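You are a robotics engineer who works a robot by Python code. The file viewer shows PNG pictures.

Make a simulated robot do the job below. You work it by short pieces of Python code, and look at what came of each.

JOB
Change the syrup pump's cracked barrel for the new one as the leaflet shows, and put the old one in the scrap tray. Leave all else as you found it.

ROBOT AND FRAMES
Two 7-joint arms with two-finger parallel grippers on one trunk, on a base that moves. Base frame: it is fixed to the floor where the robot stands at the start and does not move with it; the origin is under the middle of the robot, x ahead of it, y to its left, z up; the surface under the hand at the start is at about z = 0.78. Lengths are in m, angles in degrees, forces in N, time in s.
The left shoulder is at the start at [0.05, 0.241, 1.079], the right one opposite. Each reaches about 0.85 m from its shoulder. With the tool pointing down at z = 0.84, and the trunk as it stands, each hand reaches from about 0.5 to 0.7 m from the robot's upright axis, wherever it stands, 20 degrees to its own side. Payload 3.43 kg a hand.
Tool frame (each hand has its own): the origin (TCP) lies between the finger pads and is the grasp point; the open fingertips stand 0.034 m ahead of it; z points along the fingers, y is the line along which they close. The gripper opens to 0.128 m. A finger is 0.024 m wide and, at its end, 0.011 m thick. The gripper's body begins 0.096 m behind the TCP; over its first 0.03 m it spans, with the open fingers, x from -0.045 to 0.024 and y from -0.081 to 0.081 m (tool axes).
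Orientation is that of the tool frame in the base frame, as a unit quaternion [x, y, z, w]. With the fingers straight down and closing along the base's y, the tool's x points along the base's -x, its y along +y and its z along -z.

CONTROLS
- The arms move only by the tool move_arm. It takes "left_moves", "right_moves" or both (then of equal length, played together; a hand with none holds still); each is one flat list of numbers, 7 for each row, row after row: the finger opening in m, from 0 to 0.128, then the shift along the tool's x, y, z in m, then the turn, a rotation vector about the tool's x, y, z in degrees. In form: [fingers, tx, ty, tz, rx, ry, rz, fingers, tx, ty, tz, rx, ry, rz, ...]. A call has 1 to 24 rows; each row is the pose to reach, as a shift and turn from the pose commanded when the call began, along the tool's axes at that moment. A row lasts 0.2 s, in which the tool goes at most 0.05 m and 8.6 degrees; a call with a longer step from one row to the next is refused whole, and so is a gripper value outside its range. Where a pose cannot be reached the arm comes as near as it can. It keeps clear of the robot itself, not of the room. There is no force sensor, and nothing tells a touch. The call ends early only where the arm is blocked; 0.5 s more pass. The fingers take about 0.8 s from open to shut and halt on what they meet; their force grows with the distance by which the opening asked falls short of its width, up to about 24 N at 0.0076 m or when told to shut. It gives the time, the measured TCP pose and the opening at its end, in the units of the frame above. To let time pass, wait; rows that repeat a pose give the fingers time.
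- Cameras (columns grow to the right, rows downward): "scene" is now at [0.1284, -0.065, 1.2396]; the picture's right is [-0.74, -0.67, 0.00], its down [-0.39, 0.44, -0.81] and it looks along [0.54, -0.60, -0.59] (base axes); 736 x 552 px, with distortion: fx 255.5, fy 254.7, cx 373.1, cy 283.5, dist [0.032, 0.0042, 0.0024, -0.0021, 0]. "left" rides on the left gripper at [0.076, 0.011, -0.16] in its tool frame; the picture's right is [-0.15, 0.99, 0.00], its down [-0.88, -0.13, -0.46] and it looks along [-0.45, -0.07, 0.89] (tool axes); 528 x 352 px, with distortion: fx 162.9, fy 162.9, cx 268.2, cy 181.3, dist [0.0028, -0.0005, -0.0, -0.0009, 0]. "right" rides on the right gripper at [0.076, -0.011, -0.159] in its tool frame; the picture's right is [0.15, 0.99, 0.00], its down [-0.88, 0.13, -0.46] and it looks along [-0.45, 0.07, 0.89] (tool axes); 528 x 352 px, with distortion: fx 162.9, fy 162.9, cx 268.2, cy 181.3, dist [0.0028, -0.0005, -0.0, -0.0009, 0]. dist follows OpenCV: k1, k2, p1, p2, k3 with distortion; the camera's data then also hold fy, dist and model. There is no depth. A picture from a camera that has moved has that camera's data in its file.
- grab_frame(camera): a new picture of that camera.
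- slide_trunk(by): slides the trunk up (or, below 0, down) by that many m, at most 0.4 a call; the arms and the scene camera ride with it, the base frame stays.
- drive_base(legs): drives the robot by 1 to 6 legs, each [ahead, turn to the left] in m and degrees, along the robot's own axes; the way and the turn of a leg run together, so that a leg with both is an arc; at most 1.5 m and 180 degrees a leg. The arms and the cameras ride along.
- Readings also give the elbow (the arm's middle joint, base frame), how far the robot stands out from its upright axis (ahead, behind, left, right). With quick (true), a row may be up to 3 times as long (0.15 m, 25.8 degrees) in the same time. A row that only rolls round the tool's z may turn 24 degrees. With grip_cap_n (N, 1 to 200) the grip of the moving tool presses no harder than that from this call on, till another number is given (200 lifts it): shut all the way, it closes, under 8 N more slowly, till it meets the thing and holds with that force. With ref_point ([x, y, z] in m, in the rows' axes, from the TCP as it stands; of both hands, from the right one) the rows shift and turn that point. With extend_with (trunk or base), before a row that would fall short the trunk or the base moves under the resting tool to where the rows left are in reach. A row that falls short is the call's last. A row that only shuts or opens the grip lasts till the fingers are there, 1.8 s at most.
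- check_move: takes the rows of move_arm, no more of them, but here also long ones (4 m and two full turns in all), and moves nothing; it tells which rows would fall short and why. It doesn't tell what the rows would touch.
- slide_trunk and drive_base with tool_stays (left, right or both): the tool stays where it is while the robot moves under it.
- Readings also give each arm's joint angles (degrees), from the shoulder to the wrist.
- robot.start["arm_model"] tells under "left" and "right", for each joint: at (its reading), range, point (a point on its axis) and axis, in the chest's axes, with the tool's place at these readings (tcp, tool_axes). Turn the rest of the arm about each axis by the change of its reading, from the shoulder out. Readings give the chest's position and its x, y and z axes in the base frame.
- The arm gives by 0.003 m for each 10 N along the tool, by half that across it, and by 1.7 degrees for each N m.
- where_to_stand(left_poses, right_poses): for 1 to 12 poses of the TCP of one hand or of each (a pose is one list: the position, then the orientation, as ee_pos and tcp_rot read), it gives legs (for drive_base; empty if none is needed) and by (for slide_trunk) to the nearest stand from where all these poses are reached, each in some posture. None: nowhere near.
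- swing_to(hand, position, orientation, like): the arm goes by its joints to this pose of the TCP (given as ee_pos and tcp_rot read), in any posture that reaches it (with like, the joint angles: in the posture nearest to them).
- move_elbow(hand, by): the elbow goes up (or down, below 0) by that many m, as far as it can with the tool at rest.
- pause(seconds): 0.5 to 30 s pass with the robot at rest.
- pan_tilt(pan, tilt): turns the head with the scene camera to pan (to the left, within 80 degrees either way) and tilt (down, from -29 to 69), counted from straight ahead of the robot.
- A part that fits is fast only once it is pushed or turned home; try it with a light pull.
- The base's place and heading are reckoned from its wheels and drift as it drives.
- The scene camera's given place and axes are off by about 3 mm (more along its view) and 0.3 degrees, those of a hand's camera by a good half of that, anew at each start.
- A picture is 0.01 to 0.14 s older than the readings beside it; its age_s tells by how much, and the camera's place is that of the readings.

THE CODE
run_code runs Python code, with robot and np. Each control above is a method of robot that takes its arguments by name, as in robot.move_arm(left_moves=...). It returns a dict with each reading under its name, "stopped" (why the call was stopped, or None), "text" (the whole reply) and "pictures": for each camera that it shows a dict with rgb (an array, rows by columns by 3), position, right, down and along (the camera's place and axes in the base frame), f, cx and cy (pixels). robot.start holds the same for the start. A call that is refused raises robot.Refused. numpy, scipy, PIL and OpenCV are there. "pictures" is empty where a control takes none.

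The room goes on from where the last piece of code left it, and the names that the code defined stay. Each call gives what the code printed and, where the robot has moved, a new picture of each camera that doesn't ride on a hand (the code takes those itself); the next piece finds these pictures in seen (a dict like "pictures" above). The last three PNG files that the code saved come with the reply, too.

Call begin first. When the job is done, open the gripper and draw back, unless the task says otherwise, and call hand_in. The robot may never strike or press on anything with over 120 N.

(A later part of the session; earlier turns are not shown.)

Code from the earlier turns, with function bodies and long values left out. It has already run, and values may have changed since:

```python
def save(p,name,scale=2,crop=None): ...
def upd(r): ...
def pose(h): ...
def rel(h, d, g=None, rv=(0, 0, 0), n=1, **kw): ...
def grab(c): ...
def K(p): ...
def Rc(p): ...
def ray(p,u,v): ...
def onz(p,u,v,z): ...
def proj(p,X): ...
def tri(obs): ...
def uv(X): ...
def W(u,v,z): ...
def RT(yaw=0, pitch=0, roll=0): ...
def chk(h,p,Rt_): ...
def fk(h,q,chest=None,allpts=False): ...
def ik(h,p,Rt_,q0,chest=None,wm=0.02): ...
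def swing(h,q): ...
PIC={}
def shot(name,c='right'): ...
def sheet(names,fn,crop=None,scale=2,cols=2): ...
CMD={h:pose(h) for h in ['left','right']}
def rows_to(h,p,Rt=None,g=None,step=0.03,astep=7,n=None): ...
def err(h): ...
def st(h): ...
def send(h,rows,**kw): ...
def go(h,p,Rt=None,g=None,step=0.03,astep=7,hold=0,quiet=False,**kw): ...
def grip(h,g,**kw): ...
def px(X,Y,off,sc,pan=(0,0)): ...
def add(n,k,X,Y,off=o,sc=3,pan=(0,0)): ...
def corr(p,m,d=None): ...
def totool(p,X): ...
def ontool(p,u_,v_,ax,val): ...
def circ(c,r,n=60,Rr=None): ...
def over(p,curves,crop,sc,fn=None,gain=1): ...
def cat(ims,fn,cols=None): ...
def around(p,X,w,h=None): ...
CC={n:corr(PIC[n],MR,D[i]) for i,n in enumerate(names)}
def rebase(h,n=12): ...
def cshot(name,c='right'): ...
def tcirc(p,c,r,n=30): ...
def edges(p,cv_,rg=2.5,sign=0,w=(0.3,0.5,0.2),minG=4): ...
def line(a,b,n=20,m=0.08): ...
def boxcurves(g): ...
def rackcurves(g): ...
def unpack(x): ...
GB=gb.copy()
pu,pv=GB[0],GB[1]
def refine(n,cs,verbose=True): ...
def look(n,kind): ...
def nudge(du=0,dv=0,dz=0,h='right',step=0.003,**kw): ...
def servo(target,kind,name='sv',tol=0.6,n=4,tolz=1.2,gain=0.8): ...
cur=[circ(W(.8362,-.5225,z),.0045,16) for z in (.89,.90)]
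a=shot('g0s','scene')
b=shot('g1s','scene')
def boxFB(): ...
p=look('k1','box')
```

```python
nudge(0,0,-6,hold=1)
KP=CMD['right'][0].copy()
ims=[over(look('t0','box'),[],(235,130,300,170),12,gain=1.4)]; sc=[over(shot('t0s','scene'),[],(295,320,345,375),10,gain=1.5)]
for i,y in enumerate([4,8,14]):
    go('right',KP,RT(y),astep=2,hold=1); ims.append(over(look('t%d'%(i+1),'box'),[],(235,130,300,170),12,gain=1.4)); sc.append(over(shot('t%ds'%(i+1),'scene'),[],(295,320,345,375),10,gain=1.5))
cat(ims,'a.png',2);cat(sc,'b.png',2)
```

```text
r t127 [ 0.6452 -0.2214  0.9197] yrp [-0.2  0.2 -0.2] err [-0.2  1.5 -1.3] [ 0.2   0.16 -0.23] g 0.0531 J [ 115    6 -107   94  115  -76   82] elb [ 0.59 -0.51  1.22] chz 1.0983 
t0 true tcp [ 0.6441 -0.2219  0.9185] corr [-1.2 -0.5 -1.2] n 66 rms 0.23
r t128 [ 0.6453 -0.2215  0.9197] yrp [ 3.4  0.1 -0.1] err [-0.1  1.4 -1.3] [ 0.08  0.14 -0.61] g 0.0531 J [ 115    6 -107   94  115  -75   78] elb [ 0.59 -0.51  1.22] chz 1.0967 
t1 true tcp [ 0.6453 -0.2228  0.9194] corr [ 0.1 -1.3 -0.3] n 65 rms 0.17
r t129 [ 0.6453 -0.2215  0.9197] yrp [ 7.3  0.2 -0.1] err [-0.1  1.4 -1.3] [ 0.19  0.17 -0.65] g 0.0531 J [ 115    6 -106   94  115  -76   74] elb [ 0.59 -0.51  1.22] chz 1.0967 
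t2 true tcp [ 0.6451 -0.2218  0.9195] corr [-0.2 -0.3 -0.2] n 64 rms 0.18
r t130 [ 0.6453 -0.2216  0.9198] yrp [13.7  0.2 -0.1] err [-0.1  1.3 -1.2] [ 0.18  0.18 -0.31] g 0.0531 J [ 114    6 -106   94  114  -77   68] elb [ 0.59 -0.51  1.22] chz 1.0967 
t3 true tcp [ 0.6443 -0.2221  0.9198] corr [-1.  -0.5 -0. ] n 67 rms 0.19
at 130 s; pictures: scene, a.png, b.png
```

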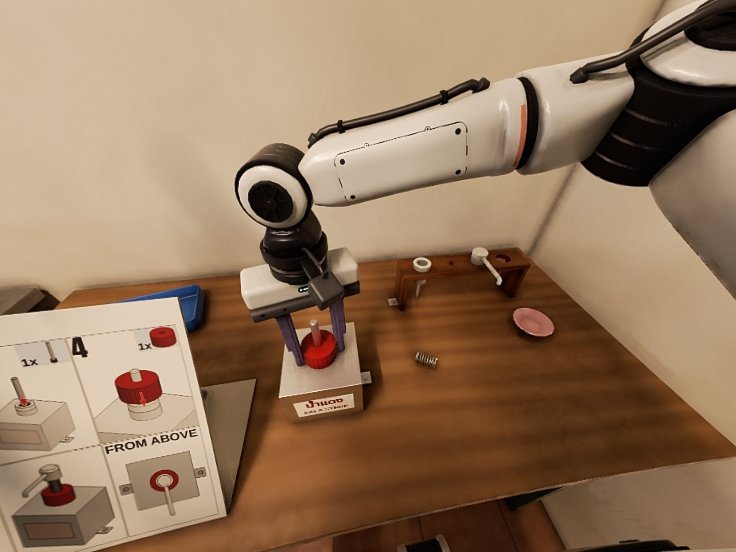

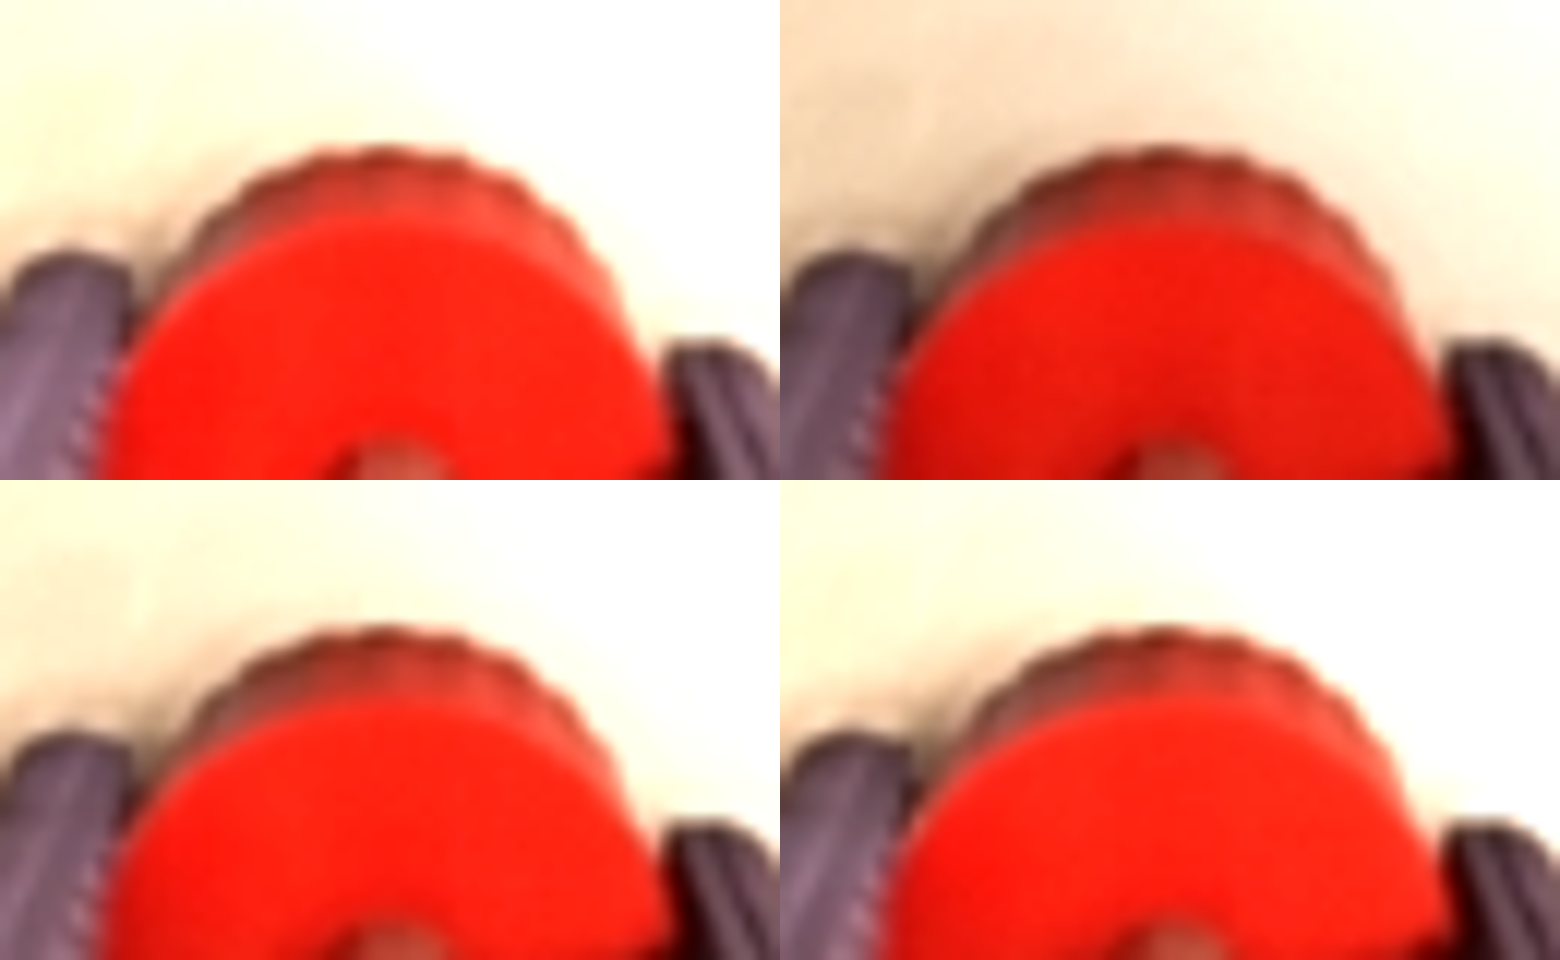

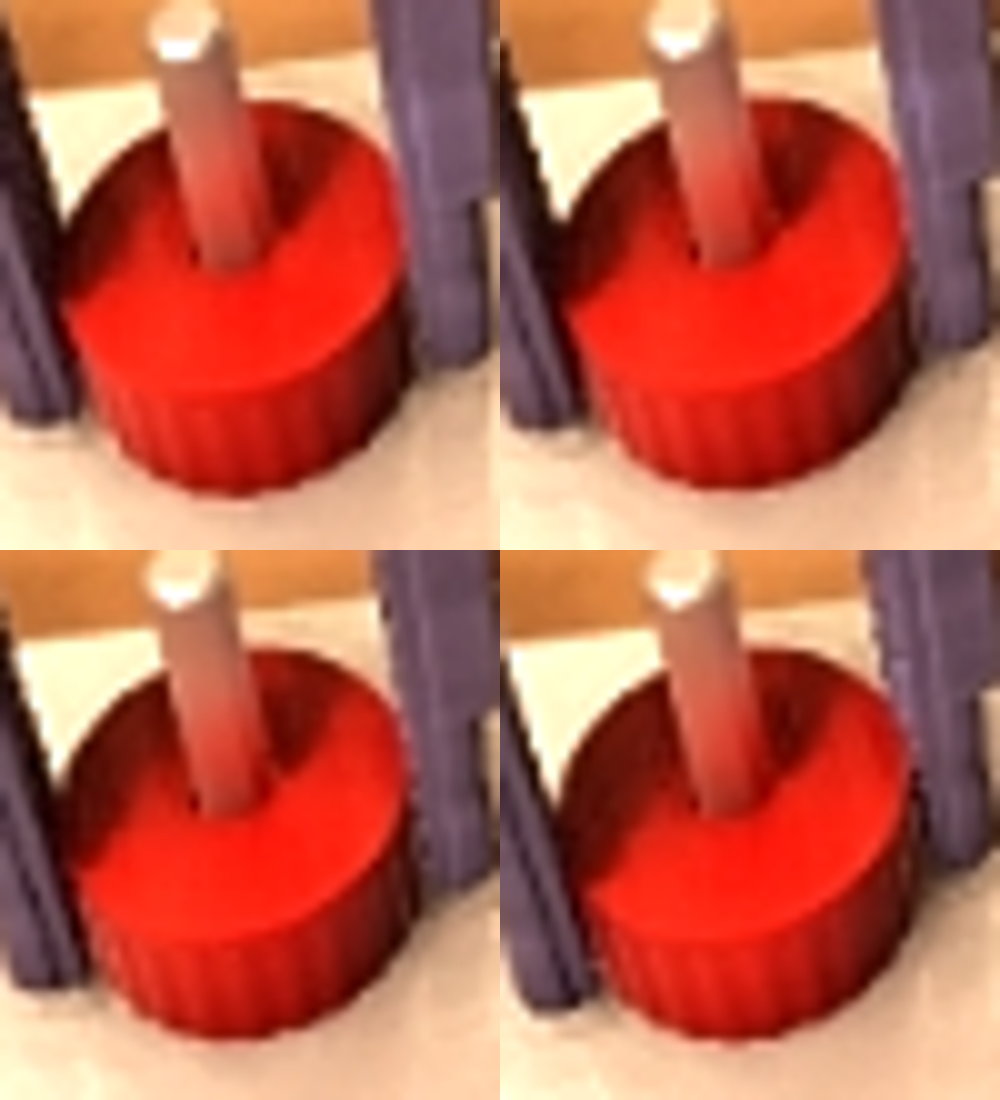

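```python
KP=KP+W(0,0.0008,0.0005)
for y in [25,40,55,70,85,100]:
    go('right',KP,RT(y),astep=4,hold=1)
    e,a=err('right')
    if abs(a[2])>1.2 or e[2]>-0.5: break
look('t5','box')
```

```text
r t131 [ 0.6453 -0.2217  0.9198] yrp [24.7  0.2 -0.1] err [-0.   0.4 -1.7] [ 0.16  0.2  -0.3 ] g 0.0531 J [ 113    7 -104   94  112  -78   58] elb [ 0.59 -0.51  1.21] chz 1.0967 
r t132 [ 0.6454 -0.2217  0.92  ] yrp [39.6  0.1 -0.2] err [ 0.   0.3 -1.5] [-0.02  0.25 -0.36] g 0.0531 J [ 112    7 -103   94  112  -79   43] elb [ 0.59 -0.51  1.21] chz 1.097 
r t133 [ 0.6455 -0.2218  0.9201] yrp [54.9  0.2 -0.2] err [ 0.1  0.3 -1.4] [-0.06  0.25 -0.14] g 0.0531 J [ 110    7 -101   94  110  -81   29] elb [ 0.6  -0.51  1.2 ] chz 1.097 
r t134 [ 0.6456 -0.2218  0.9202] yrp [70.   0.2 -0.3] err [ 0.3  0.2 -1.3] [-0.17  0.32 -0.05] g 0.0531 J [ 109    7 -100   94  109  -82   14] elb [ 0.59 -0.52  1.19] chz 1.0986 
r t135 [ 0.6454 -0.2239  0.9214] yrp [85.   0.2 -0.4] err [-0.  -1.9 -0.1] [-0.37  0.27 -0.02] g 0.0531 J [107   7 -98  93 107 -83   0] elb [ 0.6  -0.52  1.19] chz 1.0986 
t5 true tcp [ 0.6451 -0.225   0.9212] corr [-0.3 -1.1 -0.2] n 60 rms 0.16
at 135 s; pictures: scene
```

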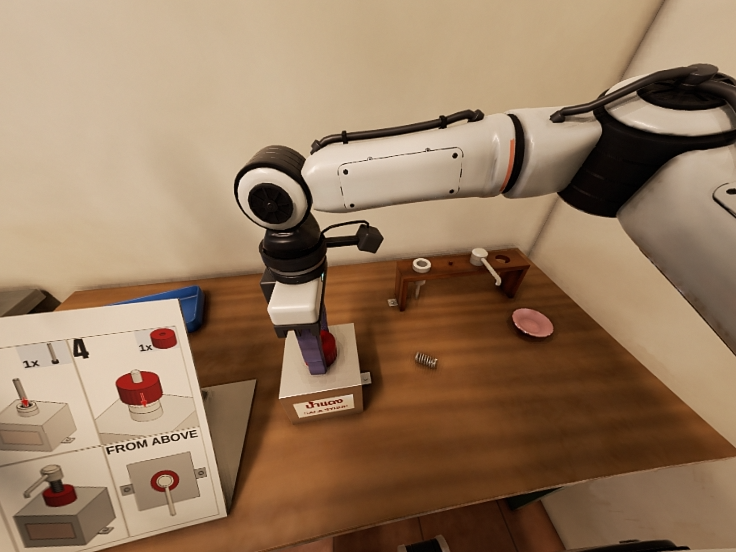

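```python
nudge(0,0,3,hold=1); look('t6','box')
nudge(0,0,4,hold=1); look('t7','box')
cat([over(CC[n],[],(220,115,315,215),7) for n in ['t5','t7']],'b.png')
```

```text
r t136 [ 0.6454 -0.2239  0.9214] yrp [85.   0.2 -0.3] err [-0.  -1.9 -3.1] [-0.28  0.2  -0.02] g 0.0531 J [107   8 -98  94 107 -83   0] elb [ 0.6  -0.52  1.19] chz 1.0984 
t6 true tcp [ 0.6451 -0.2251  0.9212] corr [-0.3 -1.1 -0.2] n 60 rms 0.17
r t136 [ 0.6454 -0.2239  0.9215] yrp [85.   0.2 -0.3] err [-0.  -1.9 -7. ] [-0.28  0.2  -0.02] g 0.0531 J [107   8 -98  94 107 -84   0] elb [ 0.6  -0.52  1.19] chz 1.0973 
t7 true tcp [ 0.6451 -0.225   0.9212] corr [-0.3 -1.1 -0.3] n 60 rms 0.16
at 137 s; pictures: scene, b.png
```

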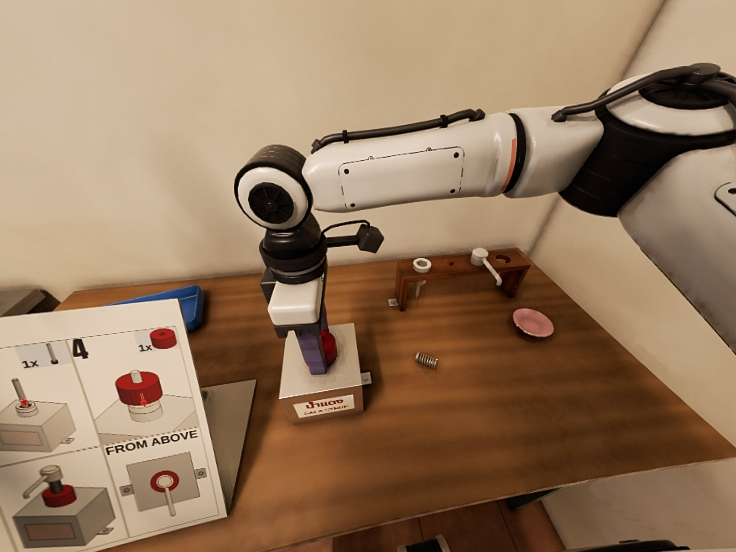

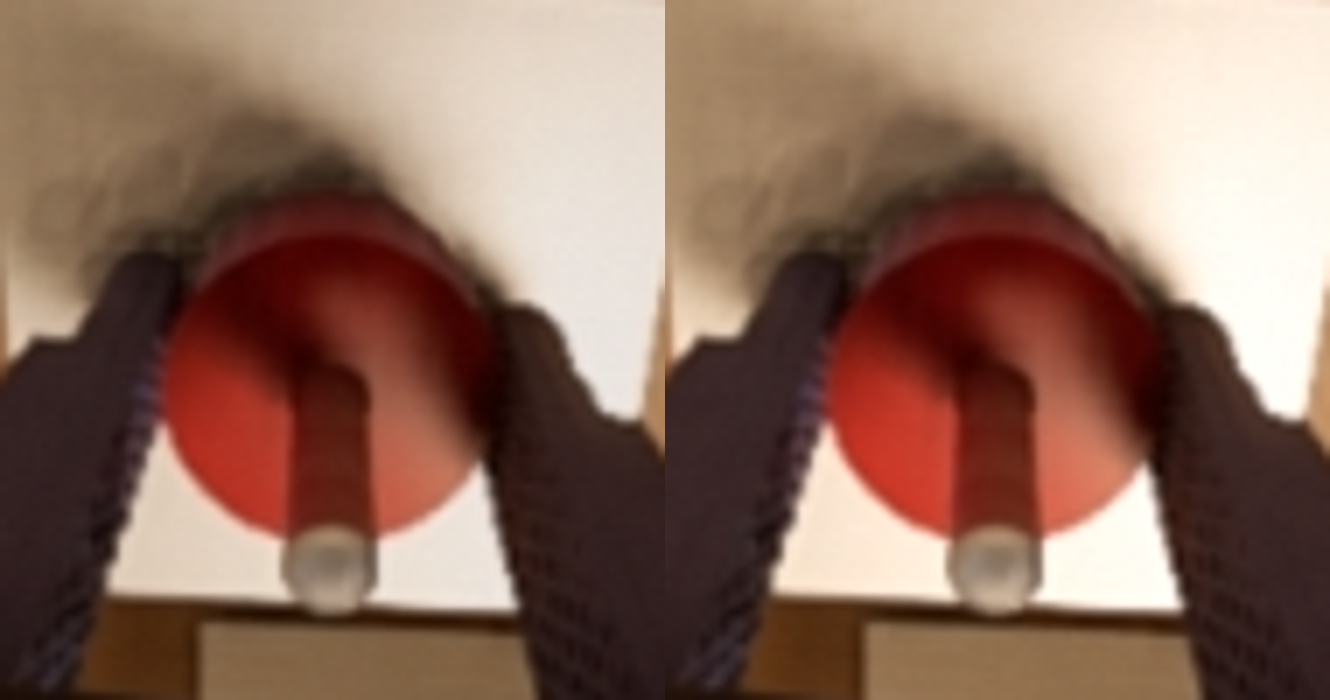

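```python
nudge(0,0,-4,hold=1)
KP=CMD['right'][0].copy(); YAW=85
while YAW<235:
    YAW+=15; KP=KP+W(0,0,0.00012)
    go('right',KP,RT(YAW),astep=4,hold=1)
    e,a=err('right')
    if abs(a[2])>1.2 or e[2]>-0.7: break
look('t8','box')
```

```text
r t137 [ 0.6454 -0.2239  0.9215] yrp [85.   0.2 -0.3] err [-0.  -1.9 -3. ] [-0.28  0.2  -0.02] g 0.0531 J [108   7 -99  94 108 -83  -1] elb [ 0.59 -0.52  1.19] chz 1.0972 
r t138 [ 0.6455 -0.2239  0.9216] yrp [99.8  0.2 -0.3] err [ 0.2 -1.8 -3. ] [-0.3   0.16 -0.16] g 0.0531 J [106   8 -98  94 106 -84 -15] elb [ 0.6  -0.52  1.18] chz 1.097 
r t140 [ 0.6457 -0.2239  0.9217] yrp [115.    0.2   0. ] err [ 0.3 -1.8 -3. ] [-0.07  0.15  0.03] g 0.0531 J [106   8 -97  94 106 -85 -30] elb [ 0.6  -0.52  1.18] chz 1.0975 
r t141 [ 0.6457 -0.2238  0.9218] yrp [129.7   0.3  -0. ] err [ 0.4 -1.7 -3.1] [-0.2   0.16 -0.25] g 0.0531 J [105   8 -95  94 104 -86 -44] elb [ 0.6  -0.52  1.17] chz 1.0975 
r t142 [ 0.645  -0.2224  0.9221] yrp [144.9   0.2  -0.1] err [-0.4 -0.3 -2.9] [-0.23  0.02 -0.08] g 0.0531 J [104   8 -95  94 104 -87 -60] elb [ 0.6  -0.52  1.17] chz 1.0971 
r t143 [ 0.6449 -0.2223  0.9222] yrp [159.7   0.2  -0.2] err [-0.4 -0.2 -2.9] [-0.23 -0.12 -0.26] g 0.0531 J [103   8 -93  94 103 -88 -74] elb [ 0.61 -0.52  1.16] chz 1.0972 
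r t144 [ 0.645  -0.2221  0.9223] yrp [174.7   0.1  -0.1] err [-0.4 -0.1 -2.9] [-0.09 -0.13 -0.28] g 0.0531 J [102   8 -92  94 102 -89 -89] elb [ 0.61 -0.52  1.16] chz 1.0991 
r t145 [ 0.6451 -0.222   0.9224] yrp [-170.1    0.1   -0. ] err [-0.3  0.1 -2.9] [-0.11 -0.03 -0.12] g 0.0531 J [ 101    8  -91   94  100  -90 -104] elb [ 0.61 -0.52  1.15] chz 1.099 
r t146 [ 0.645  -0.2219  0.9226] yrp [-155.2    0.1    0. ] err [-0.4  0.2 -2.9] [-0.1  -0.05 -0.18] g 0.0531 J [ 101    8  -91   94  100  -90 -118] elb [ 0.61 -0.52  1.15] chz 1.0965 
r t148 [ 0.647  -0.2205  0.9221] yrp [-140.     0.1    0.1] err [ 1.6  1.6 -3.5] [-0.16  0.04 -0.  ] g 0.0531 J [ 101    8  -90   94  101  -91 -134] elb [ 0.61 -0.52  1.15] chz 1.0954 
r t149 [ 0.6469 -0.2204  0.9222] yrp [-124.9    0.2    0.1] err [ 1.5  1.6 -3.5] [-0.18 -0.15  0.11] g 0.0531 J [ 100    8  -89   94  100  -92 -149] elb [ 0.61 -0.52  1.15] chz 1.0955 
t8 true tcp [ 0.6455 -0.2198  0.9222] corr [-1.4  0.6 -0. ] n 65 rms 0.17
at 149 s; pictures: scene
```

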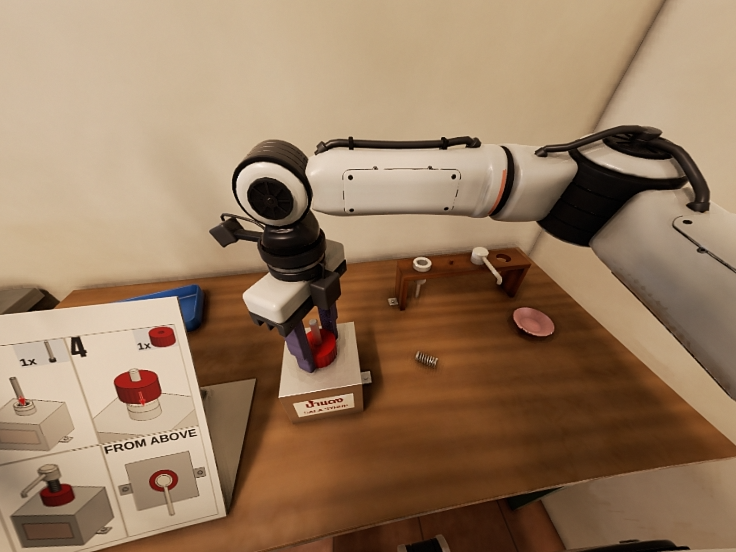

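```python
TOT=235
nudge(0,0,-3,hold=1); grip('right',0.075)
KP=W(pu,pv,0.922)
for y in [160,85,10,-65]: go('right',KP,RT(y),astep=8.4,quiet=True)
YAW=-65
servo(KP,'box','t9',tol=1.0,n=3)
grip('right',0.0); look('t10','box')
```

```text
r t149 [ 0.6469 -0.2204  0.9222] yrp [-124.9    0.2    0.1] err [ 1.5  1.6 -0.5] [-0.18 -0.15  0.11] g 0.0531 J [ 100    8  -89   93  100  -92 -148] elb [ 0.61 -0.52  1.15] chz 1.0957 
r t150 [ 0.6438 -0.2218  0.9226] yrp [-124.9    0.2    0.1] err [-1.6  0.3 -0.1] [-0.18 -0.15  0.11] g 0.0751 J [ 100    8  -89   94   99  -92 -148] elb [ 0.61 -0.52  1.15] chz 1.0955 
t9 true tcp [ 0.6446 -0.2217  0.9211] corr [-0.7  0.7 -0.8] n 66 rms 0.17
t9 true tcp [ 0.6441 -0.2225  0.9244] corr [-1.5  1.2 -0.1] n 68 rms 0.20
t9 true tcp [ 0.6468 -0.2243  0.9198] corr [-0.8  0.  -0.5] n 69 rms 0.15
r t161 [ 0.6479 -0.2247  0.9211] yrp [-65.1  -0.2   0.2] err [ 0.9 -0.6  0.3] [-0.32  0.12 -0.13] g 0.0529 J [ 122    4 -115   94  123  -69  142] elb [ 0.57 -0.5   1.25] chz 1.0962 
t10 true tcp [ 0.6467 -0.224   0.9204] corr [-1.2  0.7 -0.7] n 66 rms 0.19
at 161 s; pictures: scene
```

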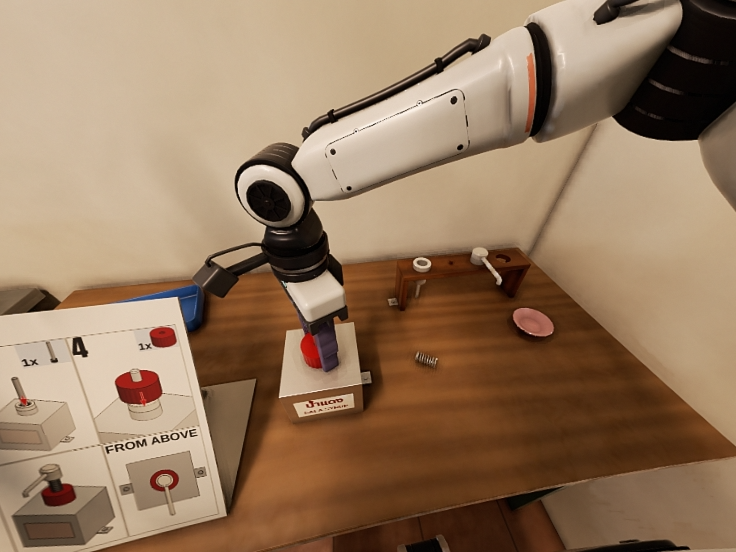

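```python
z0=pose('right')[0][2]; print(z0)
KP=W(pu+0.0005,pv-0.0005,CMD['right'][0][2]+0.0035)
Y0=YAW
while YAW<225:
    YAW+=15; KP=KP+W(0,0,0.00012)
    go('right',KP,RT(YAW),astep=4,hold=1)
    e,a=err('right')
    if abs(a[2])>1.2 or e[2]>-1.0: break
print('total',TOT+YAW-Y0)
look('t11','box')
```

```text
0.9211
r t162 [ 0.6468 -0.2231  0.9207] yrp [-50.3  -0.2   0.1] err [ 1.   0.3 -3.7] [-0.22  0.05 -0.25] g 0.0529 J [ 120    4 -112   94  120  -71  129] elb [ 0.58 -0.5   1.24] chz 1.0961 
r t163 [ 0.6469 -0.2232  0.9218] yrp [-35.4  -0.2   0.1] err [ 1.   0.2 -2.8] [-0.23  0.02 -0.43] g 0.0529 J [ 118    5 -111   94  118  -73  115] elb [ 0.58 -0.5   1.24] chz 1.0986 
r t165 [ 0.6471 -0.2226  0.9219] yrp [-20.3  -0.2   0.2] err [ 1.2  0.7 -2.8] [-0.23 -0.12 -0.26] g 0.0529 J [ 116    6 -108   94  116  -74  101] elb [ 0.58 -0.51  1.23] chz 1.0986 
r t166 [ 0.6477 -0.2226  0.9204] yrp [-5.2  0.  -0. ] err [ 1.8  0.8 -4.4] [ 0.    0.   -0.17] g 0.0529 J [ 115    6 -107   94  115  -76   87] elb [ 0.58 -0.51  1.23] chz 1.0983 
r t167 [ 0.6477 -0.222   0.9206] yrp [ 9.6 -0.1  0.1] err [ 1.8  1.3 -4.3] [-0.08 -0.14 -0.35] g 0.0529 J [ 113    6 -105   94  113  -77   73] elb [ 0.59 -0.51  1.22] chz 1.0983 
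r t168 [ 0.6479 -0.2213  0.9231] yrp [24.8 -0.1  0.1] err [ 2.   2.1 -1.9] [-0.06 -0.15 -0.18] g 0.0529 J [ 112    6 -104   93  112  -78   58] elb [ 0.59 -0.51  1.21] chz 1.098 
r t169 [ 0.6468 -0.2221  0.9223] yrp [39.6 -0.1  0.2] err [ 1.   1.3 -2.9] [ 0.02 -0.25 -0.36] g 0.0529 J [ 110    7 -102   94  110  -80   44] elb [ 0.59 -0.51  1.2 ] chz 1.098 
r t170 [ 0.6464 -0.2212  0.9224] yrp [54.6 -0.1  0.2] err [ 0.6  2.2 -2.9] [ 0.15 -0.18 -0.36] g 0.0529 J [ 109    7 -100   94  109  -81   29] elb [ 0.6  -0.52  1.2 ] chz 1.098 
r t171 [ 0.6459 -0.221   0.9226] yrp [69.7 -0.1  0.2] err [ 0.   2.4 -2.8] [ 0.17 -0.16 -0.3 ] g 0.0529 J [ 109    7 -100   94  108  -82   15] elb [ 0.59 -0.52  1.19] chz 1.0975 
r t172 [ 0.6456 -0.2205  0.9226] yrp [84.7 -0.1  0.4] err [-0.3  2.9 -2.9] [ 0.35 -0.11 -0.33] g 0.0529 J [107   8 -98  94 107 -83   0] elb [ 0.6  -0.52  1.18] chz 1.0975 
r t173 [ 0.645  -0.2205  0.9227] yrp [99.9  0.   0.3] err [-0.8  2.9 -2.9] [ 0.31  0.09 -0.07] g 0.0529 J [106   8 -97  94 106 -84 -15] elb [ 0.6  -0.52  1.18] chz 1.0961 
r t174 [ 0.6437 -0.2201  0.9229] yrp [114.9   0.1   0.4] err [-2.2  3.3 -2.9] [ 0.34  0.24 -0.13] g 0.0529 J [105   8 -95  94 105 -86 -29] elb [ 0.6  -0.52  1.17] chz 1.0961 
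r t176 [ 0.6445 -0.2205  0.9231] yrp [129.7   0.    0.3] err [-1.4  2.9 -2.8] [ 0.16  0.2  -0.25] g 0.0529 J [104   8 -95  94 104 -86 -44] elb [ 0.6  -0.52  1.17] chz 1.0965 
r t177 [ 0.6434 -0.2204  0.923 ] yrp [145.2  -0.    0.4] err [-2.5  2.9 -3. ] [0.26 0.32 0.23] g 0.0529 J [103   8 -93  94 103 -88 -59] elb [ 0.6  -0.52  1.17] chz 1.0965 
r t178 [ 0.6431 -0.2209  0.9231] yrp [159.9  -0.1   0.4] err [-2.7  2.5 -3. ] [ 0.22  0.35 -0.15] g 0.0529 J [102   8 -92  94 102 -88 -74] elb [ 0.61 -0.52  1.16] chz 1.0967 
r t179 [ 0.6438 -0.2214  0.9239] yrp [174.9   0.    0.5] err [-2.   1.9 -2.3] [ 0.04  0.47 -0.06] g 0.0529 J [101   8 -91  94 102 -90 -89] elb [ 0.6  -0.52  1.16] chz 1.0967 
r t180 [ 0.6432 -0.2223  0.9233] yrp [-170.2   -0.1    0.4] err [-2.7  1.1 -3.1] [ 0.01  0.36 -0.24] g 0.0529 J [ 101    8  -91   94  101  -90 -104] elb [ 0.6  -0.52  1.16] chz 1.0964 
r t181 [ 0.6438 -0.223   0.9233] yrp [-155.3   -0.     0.3] err [-2.1  0.4 -3.2] [-0.14  0.31 -0.3 ] g 0.0529 J [ 100    8  -90   94  100  -91 -118] elb [ 0.6  -0.52  1.15] chz 1.1002 
r t182 [ 0.644  -0.2234  0.9235] yrp [-140.3    0.1    0.4] err [-1.8 -0.1 -3.1] [-0.28  0.23 -0.34] g 0.0529 J [  99    8  -89   94   99  -92 -133] elb [ 0.61 -0.52  1.15] chz 1.1001 
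r t183 [ 0.6449 -0.2246  0.9244] yrp [-125.    -0.1    0.4] err [-1.  -1.2 -2.3] [-0.29  0.35  0.  ] g 0.0529 J [  98    8  -88   94   98  -93 -148] elb [ 0.61 -0.52  1.14] chz 1.1001 
total 535
t11 true tcp [ 0.6437 -0.224   0.9243] corr [-1.2  0.6 -0.1] n 67 rms 0.16
at 183 s; pictures: scene
```

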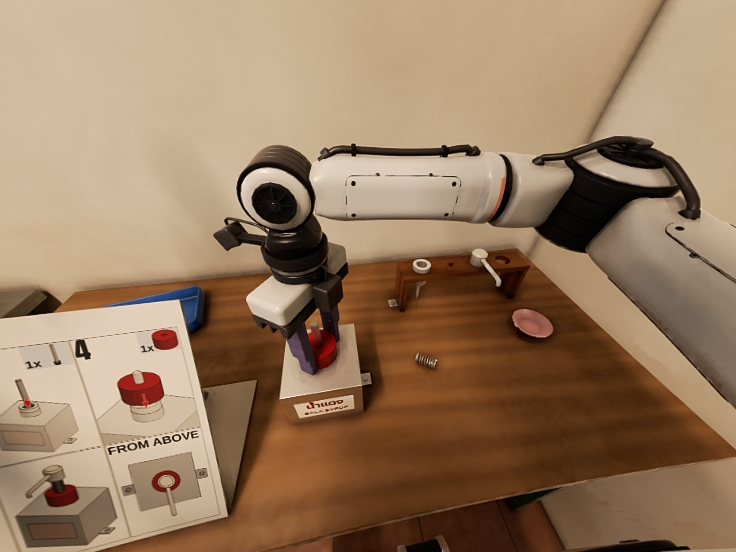

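```python
TOT=535
nudge(0,0,-3,hold=1); grip('right',0.075)
KP=W(pu,pv,0.9245)
for y in [160,85,10,-45]: go('right',KP,RT(y),astep=8.4,quiet=True)
YAW=-45
look('t12','box')
grip('right',0.0); look('t13','box')
KP=W(pu,pv,CMD['right'][0][2]+0.003)
Y0=YAW
while YAW<225:
    YAW+=15; KP=KP+W(0,0,0.00012)
    go('right',KP,RT(YAW),astep=4,hold=1)
    e,a=err('right')
    if abs(a[2])>1.2 or e[2]>-1.0: break
print('total',TOT+YAW-Y0)
look('t14','box')
```

```text
r t184 [ 0.6449 -0.2246  0.9244] yrp [-124.9   -0.2    0.3] err [-1.  -1.2  0.7] [-0.13  0.34  0.11] g 0.0529 J [  98    8  -88   94   98  -93 -148] elb [ 0.61 -0.52  1.14] chz 1.1003 
r t184 [ 0.6459 -0.223   0.9237] yrp [-125.    -0.3   -0.1] err [ 0.1  0.3 -0. ] [0.27 0.22 0.  ] g 0.0751 J [  98    8  -88   94   98  -92 -148] elb [ 0.61 -0.52  1.14] chz 1.1001 
t12 true tcp [ 0.6445 -0.2216  0.9234] corr [ 0.3  0.4 -0.7] n 69 rms 0.14
r t194 [ 0.6445 -0.2218  0.924 ] yrp [-45.   -0.3   0. ] err [-0.8  1.1 -0.5] [-0.2   0.15 -0.  ] g 0.053 J [ 119    5 -111   94  119  -72  125] elb [ 0.58 -0.5   1.24] chz 1.0977 
t13 true tcp [ 0.6449 -0.2215  0.9232] corr [ 0.4  0.3 -0.8] n 66 rms 0.14
r t195 [ 0.6444 -0.2218  0.9241] yrp [-30.1  -0.3   0. ] err [-0.9  1.  -3.5] [-0.22  0.13 -0.1 ] g 0.053 J [ 118    5 -109   94  118  -74  111] elb [ 0.58 -0.51  1.24] chz 1.0973 
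r t196 [ 0.6444 -0.2218  0.9242] yrp [-15.3  -0.1  -0.1] err [-0.9  1.  -3.5] [-0.12  0.11 -0.25] g 0.053 J [ 116    6 -107   94  115  -76   97] elb [ 0.58 -0.51  1.23] chz 1.0974 
r t197 [ 0.6444 -0.222   0.9244] yrp [-0.2 -0.1 -0.1] err [-1.   0.9 -3.5] [-0.14  0.09 -0.23] g 0.053 J [ 114    6 -106   94  114  -77   82] elb [ 0.58 -0.51  1.22] chz 1.097 
r t198 [ 0.6444 -0.222   0.9245] yrp [14.6 -0.2 -0.1] err [-1.   0.9 -3.5] [-0.25  0.03 -0.39] g 0.053 J [ 112    6 -104   94  112  -79   68] elb [ 0.59 -0.51  1.21] chz 1.097 
r t200 [ 0.6444 -0.2221  0.9246] yrp [29.7 -0.2 -0.1] err [-0.9  0.8 -3.5] [-0.26 -0.   -0.26] g 0.053 J [ 112    7 -102   94  111  -80   54] elb [ 0.59 -0.51  1.21] chz 1.0972 
r t201 [ 0.6459 -0.2226  0.9246] yrp [44.6 -0.1 -0. ] err [ 0.5  0.2 -3.6] [-0.09 -0.06 -0.37] g 0.053 J [ 110    7 -100   94  109  -82   39] elb [ 0.6  -0.52  1.2 ] chz 1.0972 
r t202 [ 0.6459 -0.2227  0.9248] yrp [60.3 -0.2 -0.1] err [ 0.5  0.2 -3.5] [-0.17 -0.15  0.26] g 0.053 J [109   7 -99  94 108 -83  24] elb [ 0.6  -0.52  1.2 ] chz 1.0972 
r t203 [ 0.646  -0.2227  0.9249] yrp [74.5 -0.2 -0.2] err [ 0.6  0.2 -3.6] [-0.24 -0.1  -0.53] g 0.053 J [108   8 -98  94 107 -83  10] elb [ 0.6  -0.52  1.19] chz 1.097 
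r t204 [ 0.646  -0.2228  0.925 ] yrp [89.8 -0.1 -0.2] err [ 0.7  0.1 -3.6] [-0.22 -0.13 -0.18] g 0.053 J [106   8 -97  94 106 -85  -5] elb [ 0.6  -0.52  1.18] chz 1.097 
r t205 [ 0.6461 -0.2227  0.9251] yrp [104.6   0.1  -0.2] err [ 0.8  0.1 -3.6] [-0.26 -0.   -0.43] g 0.053 J [106   8 -96  94 105 -86 -19] elb [ 0.6  -0.52  1.18] chz 1.0954 
r t206 [ 0.6453 -0.2225  0.9258] yrp [119.8  -0.1  -0.1] err [-0.1  0.3 -3. ] [-0.04 -0.11 -0.19] g 0.053 J [104   8 -94  94 104 -87 -34] elb [ 0.6  -0.52  1.17] chz 1.0954 
r t207 [ 0.6453 -0.2225  0.9259] yrp [134.7  -0.2  -0.1] err [-0.1  0.3 -3. ] [ 0.07 -0.25 -0.32] g 0.053 J [104   8 -94  94 103 -88 -49] elb [ 0.6  -0.52  1.17] chz 1.0956 
r t209 [ 0.6454 -0.2225  0.9261] yrp [149.7  -0.2  -0. ] err [ 0.   0.4 -3. ] [ 0.11 -0.12 -0.26] g 0.053 J [103   8 -93  94 103 -88 -64] elb [ 0.6  -0.52  1.17] chz 1.0958 
r t210 [ 0.6453 -0.2224  0.9262] yrp [164.7  -0.   -0.1] err [-0.   0.5 -3. ] [ 0.01 -0.11 -0.25] g 0.053 J [102   8 -92  94 102 -89 -79] elb [ 0.6  -0.52  1.16] chz 1.0958 
r t211 [ 0.6453 -0.2224  0.9263] yrp [179.8  -0.2  -0.2] err [-0.   0.5 -3. ] [ 0.16 -0.2  -0.23] g 0.053 J [101   8 -91  94 101 -90 -93] elb [ 0.61 -0.52  1.16] chz 1.0977 
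r t212 [ 0.6454 -0.2222  0.9255] yrp [-165.3   -0.1   -0.2] err [-0.   0.7 -3.9] [ 0.18 -0.18 -0.28] g 0.053 J [ 100    8  -90   94  100  -91 -108] elb [ 0.61 -0.52  1.15] chz 1.0977 
r t213 [ 0.6454 -0.2221  0.9257] yrp [-150.1   -0.1   -0.1] err [ 0.   0.8 -3.8] [ 0.15 -0.05 -0.14] g 0.053 J [ 100    8  -90   94  100  -91 -123] elb [ 0.61 -0.52  1.15] chz 1.0958 
r t214 [ 0.6454 -0.2221  0.9258] yrp [-135.1   -0.1   -0.2] err [ 0.   0.8 -3.9] [ 0.22 -0.12 -0.12] g 0.053 J [  99    8  -88   94   99  -92 -138] elb [ 0.61 -0.52  1.15] chz 1.0959 
total 805
t14 true tcp [ 0.6444 -0.2204  0.9261] corr [-1.   1.7  0.3] n 63 rms 0.20
at 214 s; pictures: scene
```

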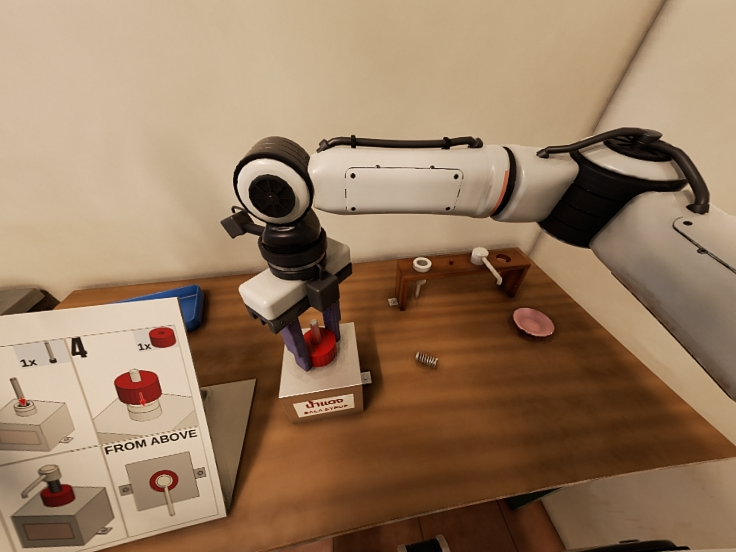

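```python
TOT=805
def unscrew(zg,ystart=-45,yend=225,pull=0.003):
    global YAW,TOT
    grip('right',0.075)
    KP=W(pu,pv,zg)
    for y in np.linspace(YAW,ystart,5)[1:]: go('right',KP,RT(y),astep=8.4,quiet=True)
    YAW=ystart
    grip('right',0.0); look('u0','box')
    KP=W(pu,pv,zg+pull); free=False
    while YAW<yend:
        YAW+=15; TOT+=15; KP=KP+W(0,0,0.000125)
        go('right',KP,RT(YAW),astep=5,hold=1,quiet=True)
        e,a=err('right'); print(TOT,YAW,np.round(e,1),round(a[2],2))
        if abs(a[2])>1.2 or e[2]>-1.0: free=True;break
    look('u1','box'); return free
nudge(0,0,-3,hold=1)
print(unscrew(0.9265))
over(shot('tmp','scene'),[],(280,290,360,390),8,'a.png')
```

```text
r t214 [ 0.6454 -0.2221  0.9258] yrp [-135.1   -0.1   -0.2] err [ 0.   0.8 -0.9] [ 0.22 -0.12 -0.12] g 0.053 J [  99    8  -88   94   99  -92 -138] elb [ 0.61 -0.52  1.15] chz 1.0961 
r t216 [ 0.645  -0.222   0.9259] yrp [-135.    -0.    -0.4] err [-0.4  0.8 -0.8] [ 0.29 -0.22 -0.01] g 0.0755 J [  99    8  -88   94   99  -92 -138] elb [ 0.61 -0.52  1.15] chz 1.0959 
r t226 [ 0.6451 -0.2223  0.9257] yrp [-45.3  -0.1  -0.1] err [-0.3  0.6 -0.8] [ 0.02  0.11 -0.32] g 0.0533 J [ 119    5 -110   94  119  -73  125] elb [ 0.58 -0.51  1.24] chz 1.0966 
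u0 true tcp [ 0.6444 -0.2232  0.925 ] corr [-0.7 -0.8 -0.7] n 66 rms 0.16
820 -30 [ 0.3  0.5 -3.2] -0.2
835 -15 [ 0.3  0.6 -3.3] -0.11
850 0 [ 0.3  0.6 -3.2] -0.11
865 15 [ 0.3  0.7 -3.2] 0.07
880 30 [ 0.3  0.7 -3.2] -0.14
895 45 [-0.3  1.9 -4. ] -0.01
910 60 [-0.4  1.9 -4. ] -0.21
925 75 [-0.4  1.9 -4. ] -0.28
940 90 [-0.4  1.9 -3.9] 0.23
955 105 [-0.5  1.9 -4. ] -0.11
970 120 [-0.6  0.6 -4.4] -0.19
985 135 [-0.7  0.6 -4.3] 0.09
1000 150 [-0.7  0.6 -4.3] -0.36
1015 165 [-0.8  0.4 -4.4] -0.11
1030 180 [-1.1  0.6 -3.8] -0.11
1045 195 [-1.1  0.6 -3.8] 0.07
1060 210 [-1.   0.5 -3.8] -0.26
1075 225 [-1.   0.5 -3.9] -0.37
u1 true tcp [ 0.6443 -0.2228  0.9281] corr [-0.  -0.5  0.2] n 66 rms 0.11
False
at 242 s; pictures: scene, a.png
```

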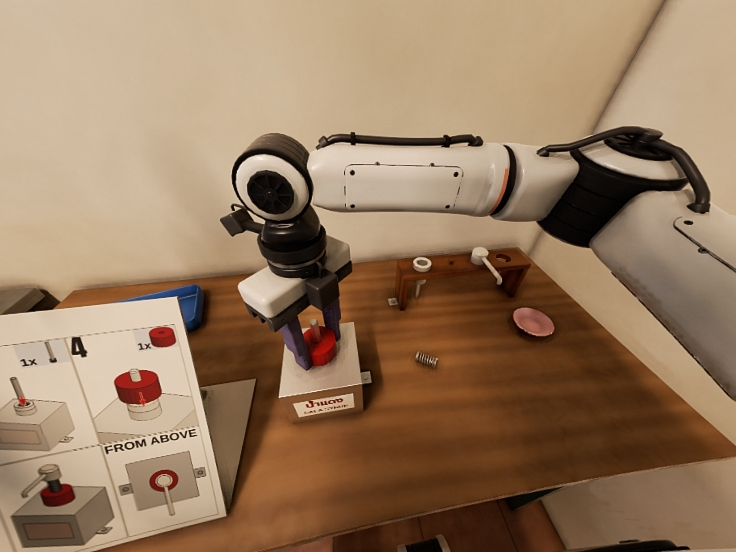

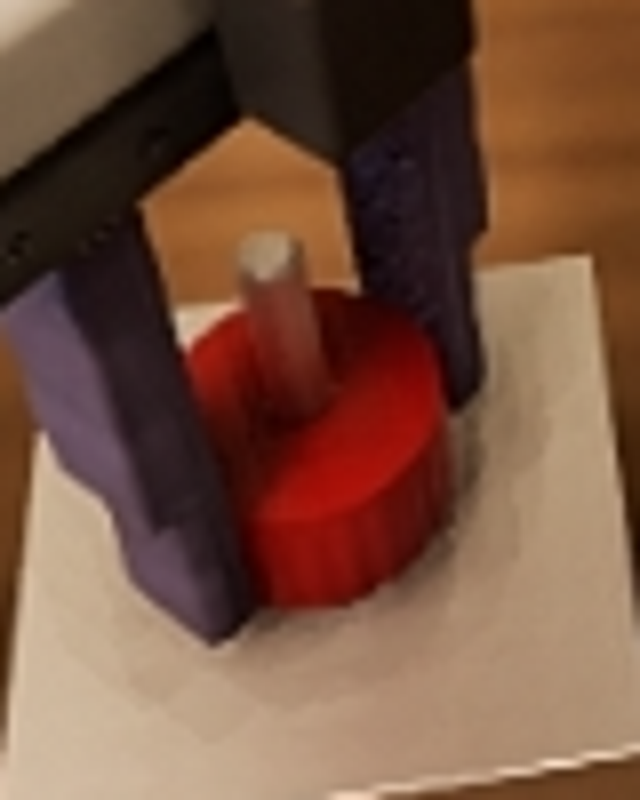

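```python
KP=CMD['right'][0].copy()
for k in range(2):
    YAW+=10;TOT+=10; go('right',KP,RT(YAW),astep=5,hold=1)
e,a=err('right')
if e[2]<-1.5:
    nudge(0,0,-3,hold=1)
    print(unscrew(0.9285))
```

```text
r t243 [ 0.6445 -0.2224  0.928 ] yrp [-125.1   -0.1   -0. ] err [-0.9  0.5 -3.8] [ 0.09  0.07 -0.14] g 0.0533 J [  99    8  -87   93   99  -94 -148] elb [ 0.61 -0.52  1.14] chz 1.0961 
r t244 [ 0.6447 -0.2215  0.9305] yrp [-115.1   -0.2   -0.1] err [-0.7  1.4 -1.3] [ 0.16  0.16 -0.14] g 0.0533 J [  98    8  -87   94   99  -94 -158] elb [ 0.61 -0.52  1.15] chz 1.0969
at 244 s; pictures: scene
```

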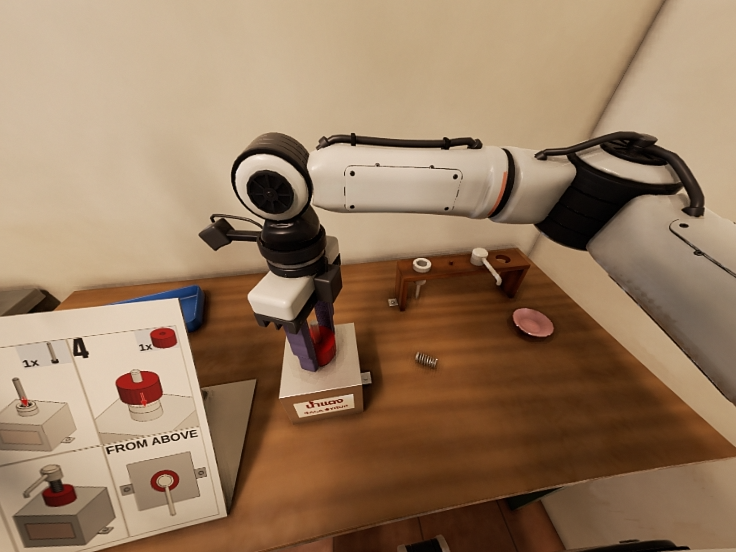

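```python
look('u2','box')
nudge(0,0,4,hold=1); look('u3','box')
e,a=err('right')
if e[2]>-2.5:
    nudge(0,0,16,step=0.004,hold=1); look('u4','box')
over(shot('tmp','scene'),[],(280,280,360,390),8,'a.png')
```

```text
u2 true tcp [ 0.6441 -0.221   0.9301] corr [-0.6  0.5 -0.4] n 66 rms 0.13
r t245 [ 0.6456 -0.2221  0.9334] yrp [-115.1   -0.2   -0.1] err [ 0.3  0.8 -2.4] [ 0.16  0.16 -0.14] g 0.0533 J [  99    8  -87   94   99  -94 -158] elb [ 0.61 -0.52  1.14] chz 1.0969 
u3 true tcp [ 0.6445 -0.2217  0.9338] corr [-1.2  0.3  0.4] n 64 rms 0.14
r t246 [ 0.6458 -0.2231  0.9501] yrp [-115.1   -0.2   -0.1] err [ 0.4 -0.2 -1.7] [ 0.16  0.16 -0.14] g 0.0533 J [ 100    8  -85   92  100  -96 -159] elb [ 0.61 -0.52  1.15] chz 1.0969 
u4 true tcp [ 0.6456 -0.2236  0.9504] corr [-0.2 -0.5  0.3] n 62 rms 0.13
at 246 s; pictures: scene, a.png
```

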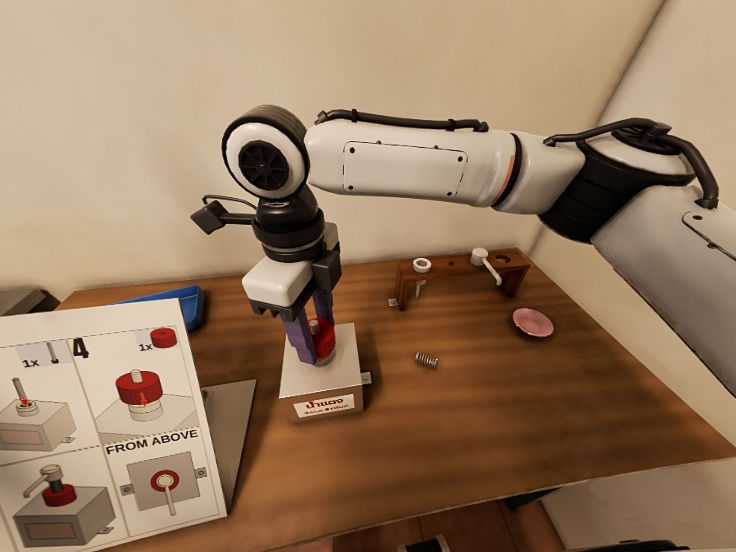

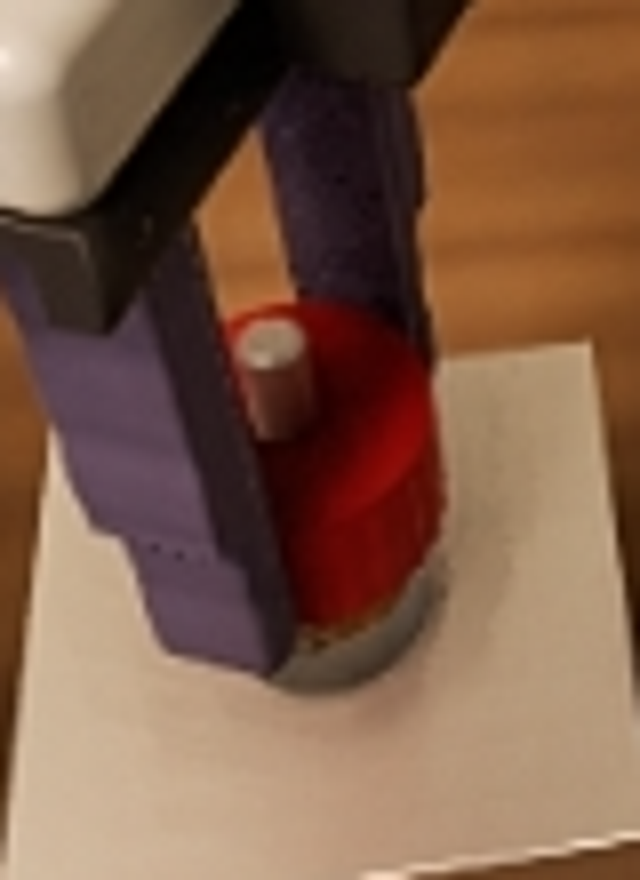

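```python
go('right',W(pu,pv,1.025),RT(YAW),step=0.008,hold=1); look('u5','box')
for y in [165,85,0]: go('right',W(pu,pv,1.025),RT(y),astep=7,quiet=True)
st('right'); look('u6','box'); shot('u6s','scene')
go('right',W(0.57,-0.37,1.0),RT(0),step=0.015)
go('right',W(0.55,-0.38,0.84),RT(0),step=0.015,hold=1)
cshot('u7')
cat([over(CC[n],[],(220,115,315,215),7) for n in ['u6','u7']],'b.png')
over(shot('u7s','scene'),[],(270,300,450,480),5,'a.png')
```

```text
r t248 [ 0.6465 -0.2237  1.0232] yrp [-115.1   -0.2   -0.1] err [ 1.1 -0.8 -1.8] [ 0.16  0.16 -0.14] g 0.0533 J [ 107    6  -80   87  106 -102 -160] elb [ 0.6  -0.51  1.19] chz 1.0972 
u5 true tcp [ 0.6467 -0.2236  1.0235] corr [0.2 0.  0.3] n 60 rms 0.13
r t257 [ 0.6461 -0.2225  1.0249] yrp [-0.3  0.   0.1] err [ 0.8  0.4 -0.1] [ 0.02 -0.11 -0.34] g 0.0533 J [ 132    4 -110   87  133  -80   72] elb [ 0.54 -0.5   1.3 ] chz 1.0992 
u6 true tcp [ 0.646  -0.2226  1.025 ] corr [-0.2 -0.2  0.1] n 58 rms 0.14
r t260 [ 0.5695 -0.3697  0.9999] yrp [-0.1  0.   0.1] err [-0.5  0.3 -0.1] [ 0.02 -0.11 -0.11] g 0.0533 J [ 141   33 -115  122  129  -75   76] elb [ 0.48 -0.65  1.3 ] chz 1.097 
r t262 [ 0.548  -0.3785  0.8373] yrp [-0.1 -0.1  0.1] err [-2.   1.5 -2.7] [-0.09 -0.14 -0.11] g 0.0533 J [ 124   28 -129  134   99  -55   94] elb [ 0.54 -0.63  1.24] chz 1.0971
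at 263 s; pictures: scene, b.png, a.png
```

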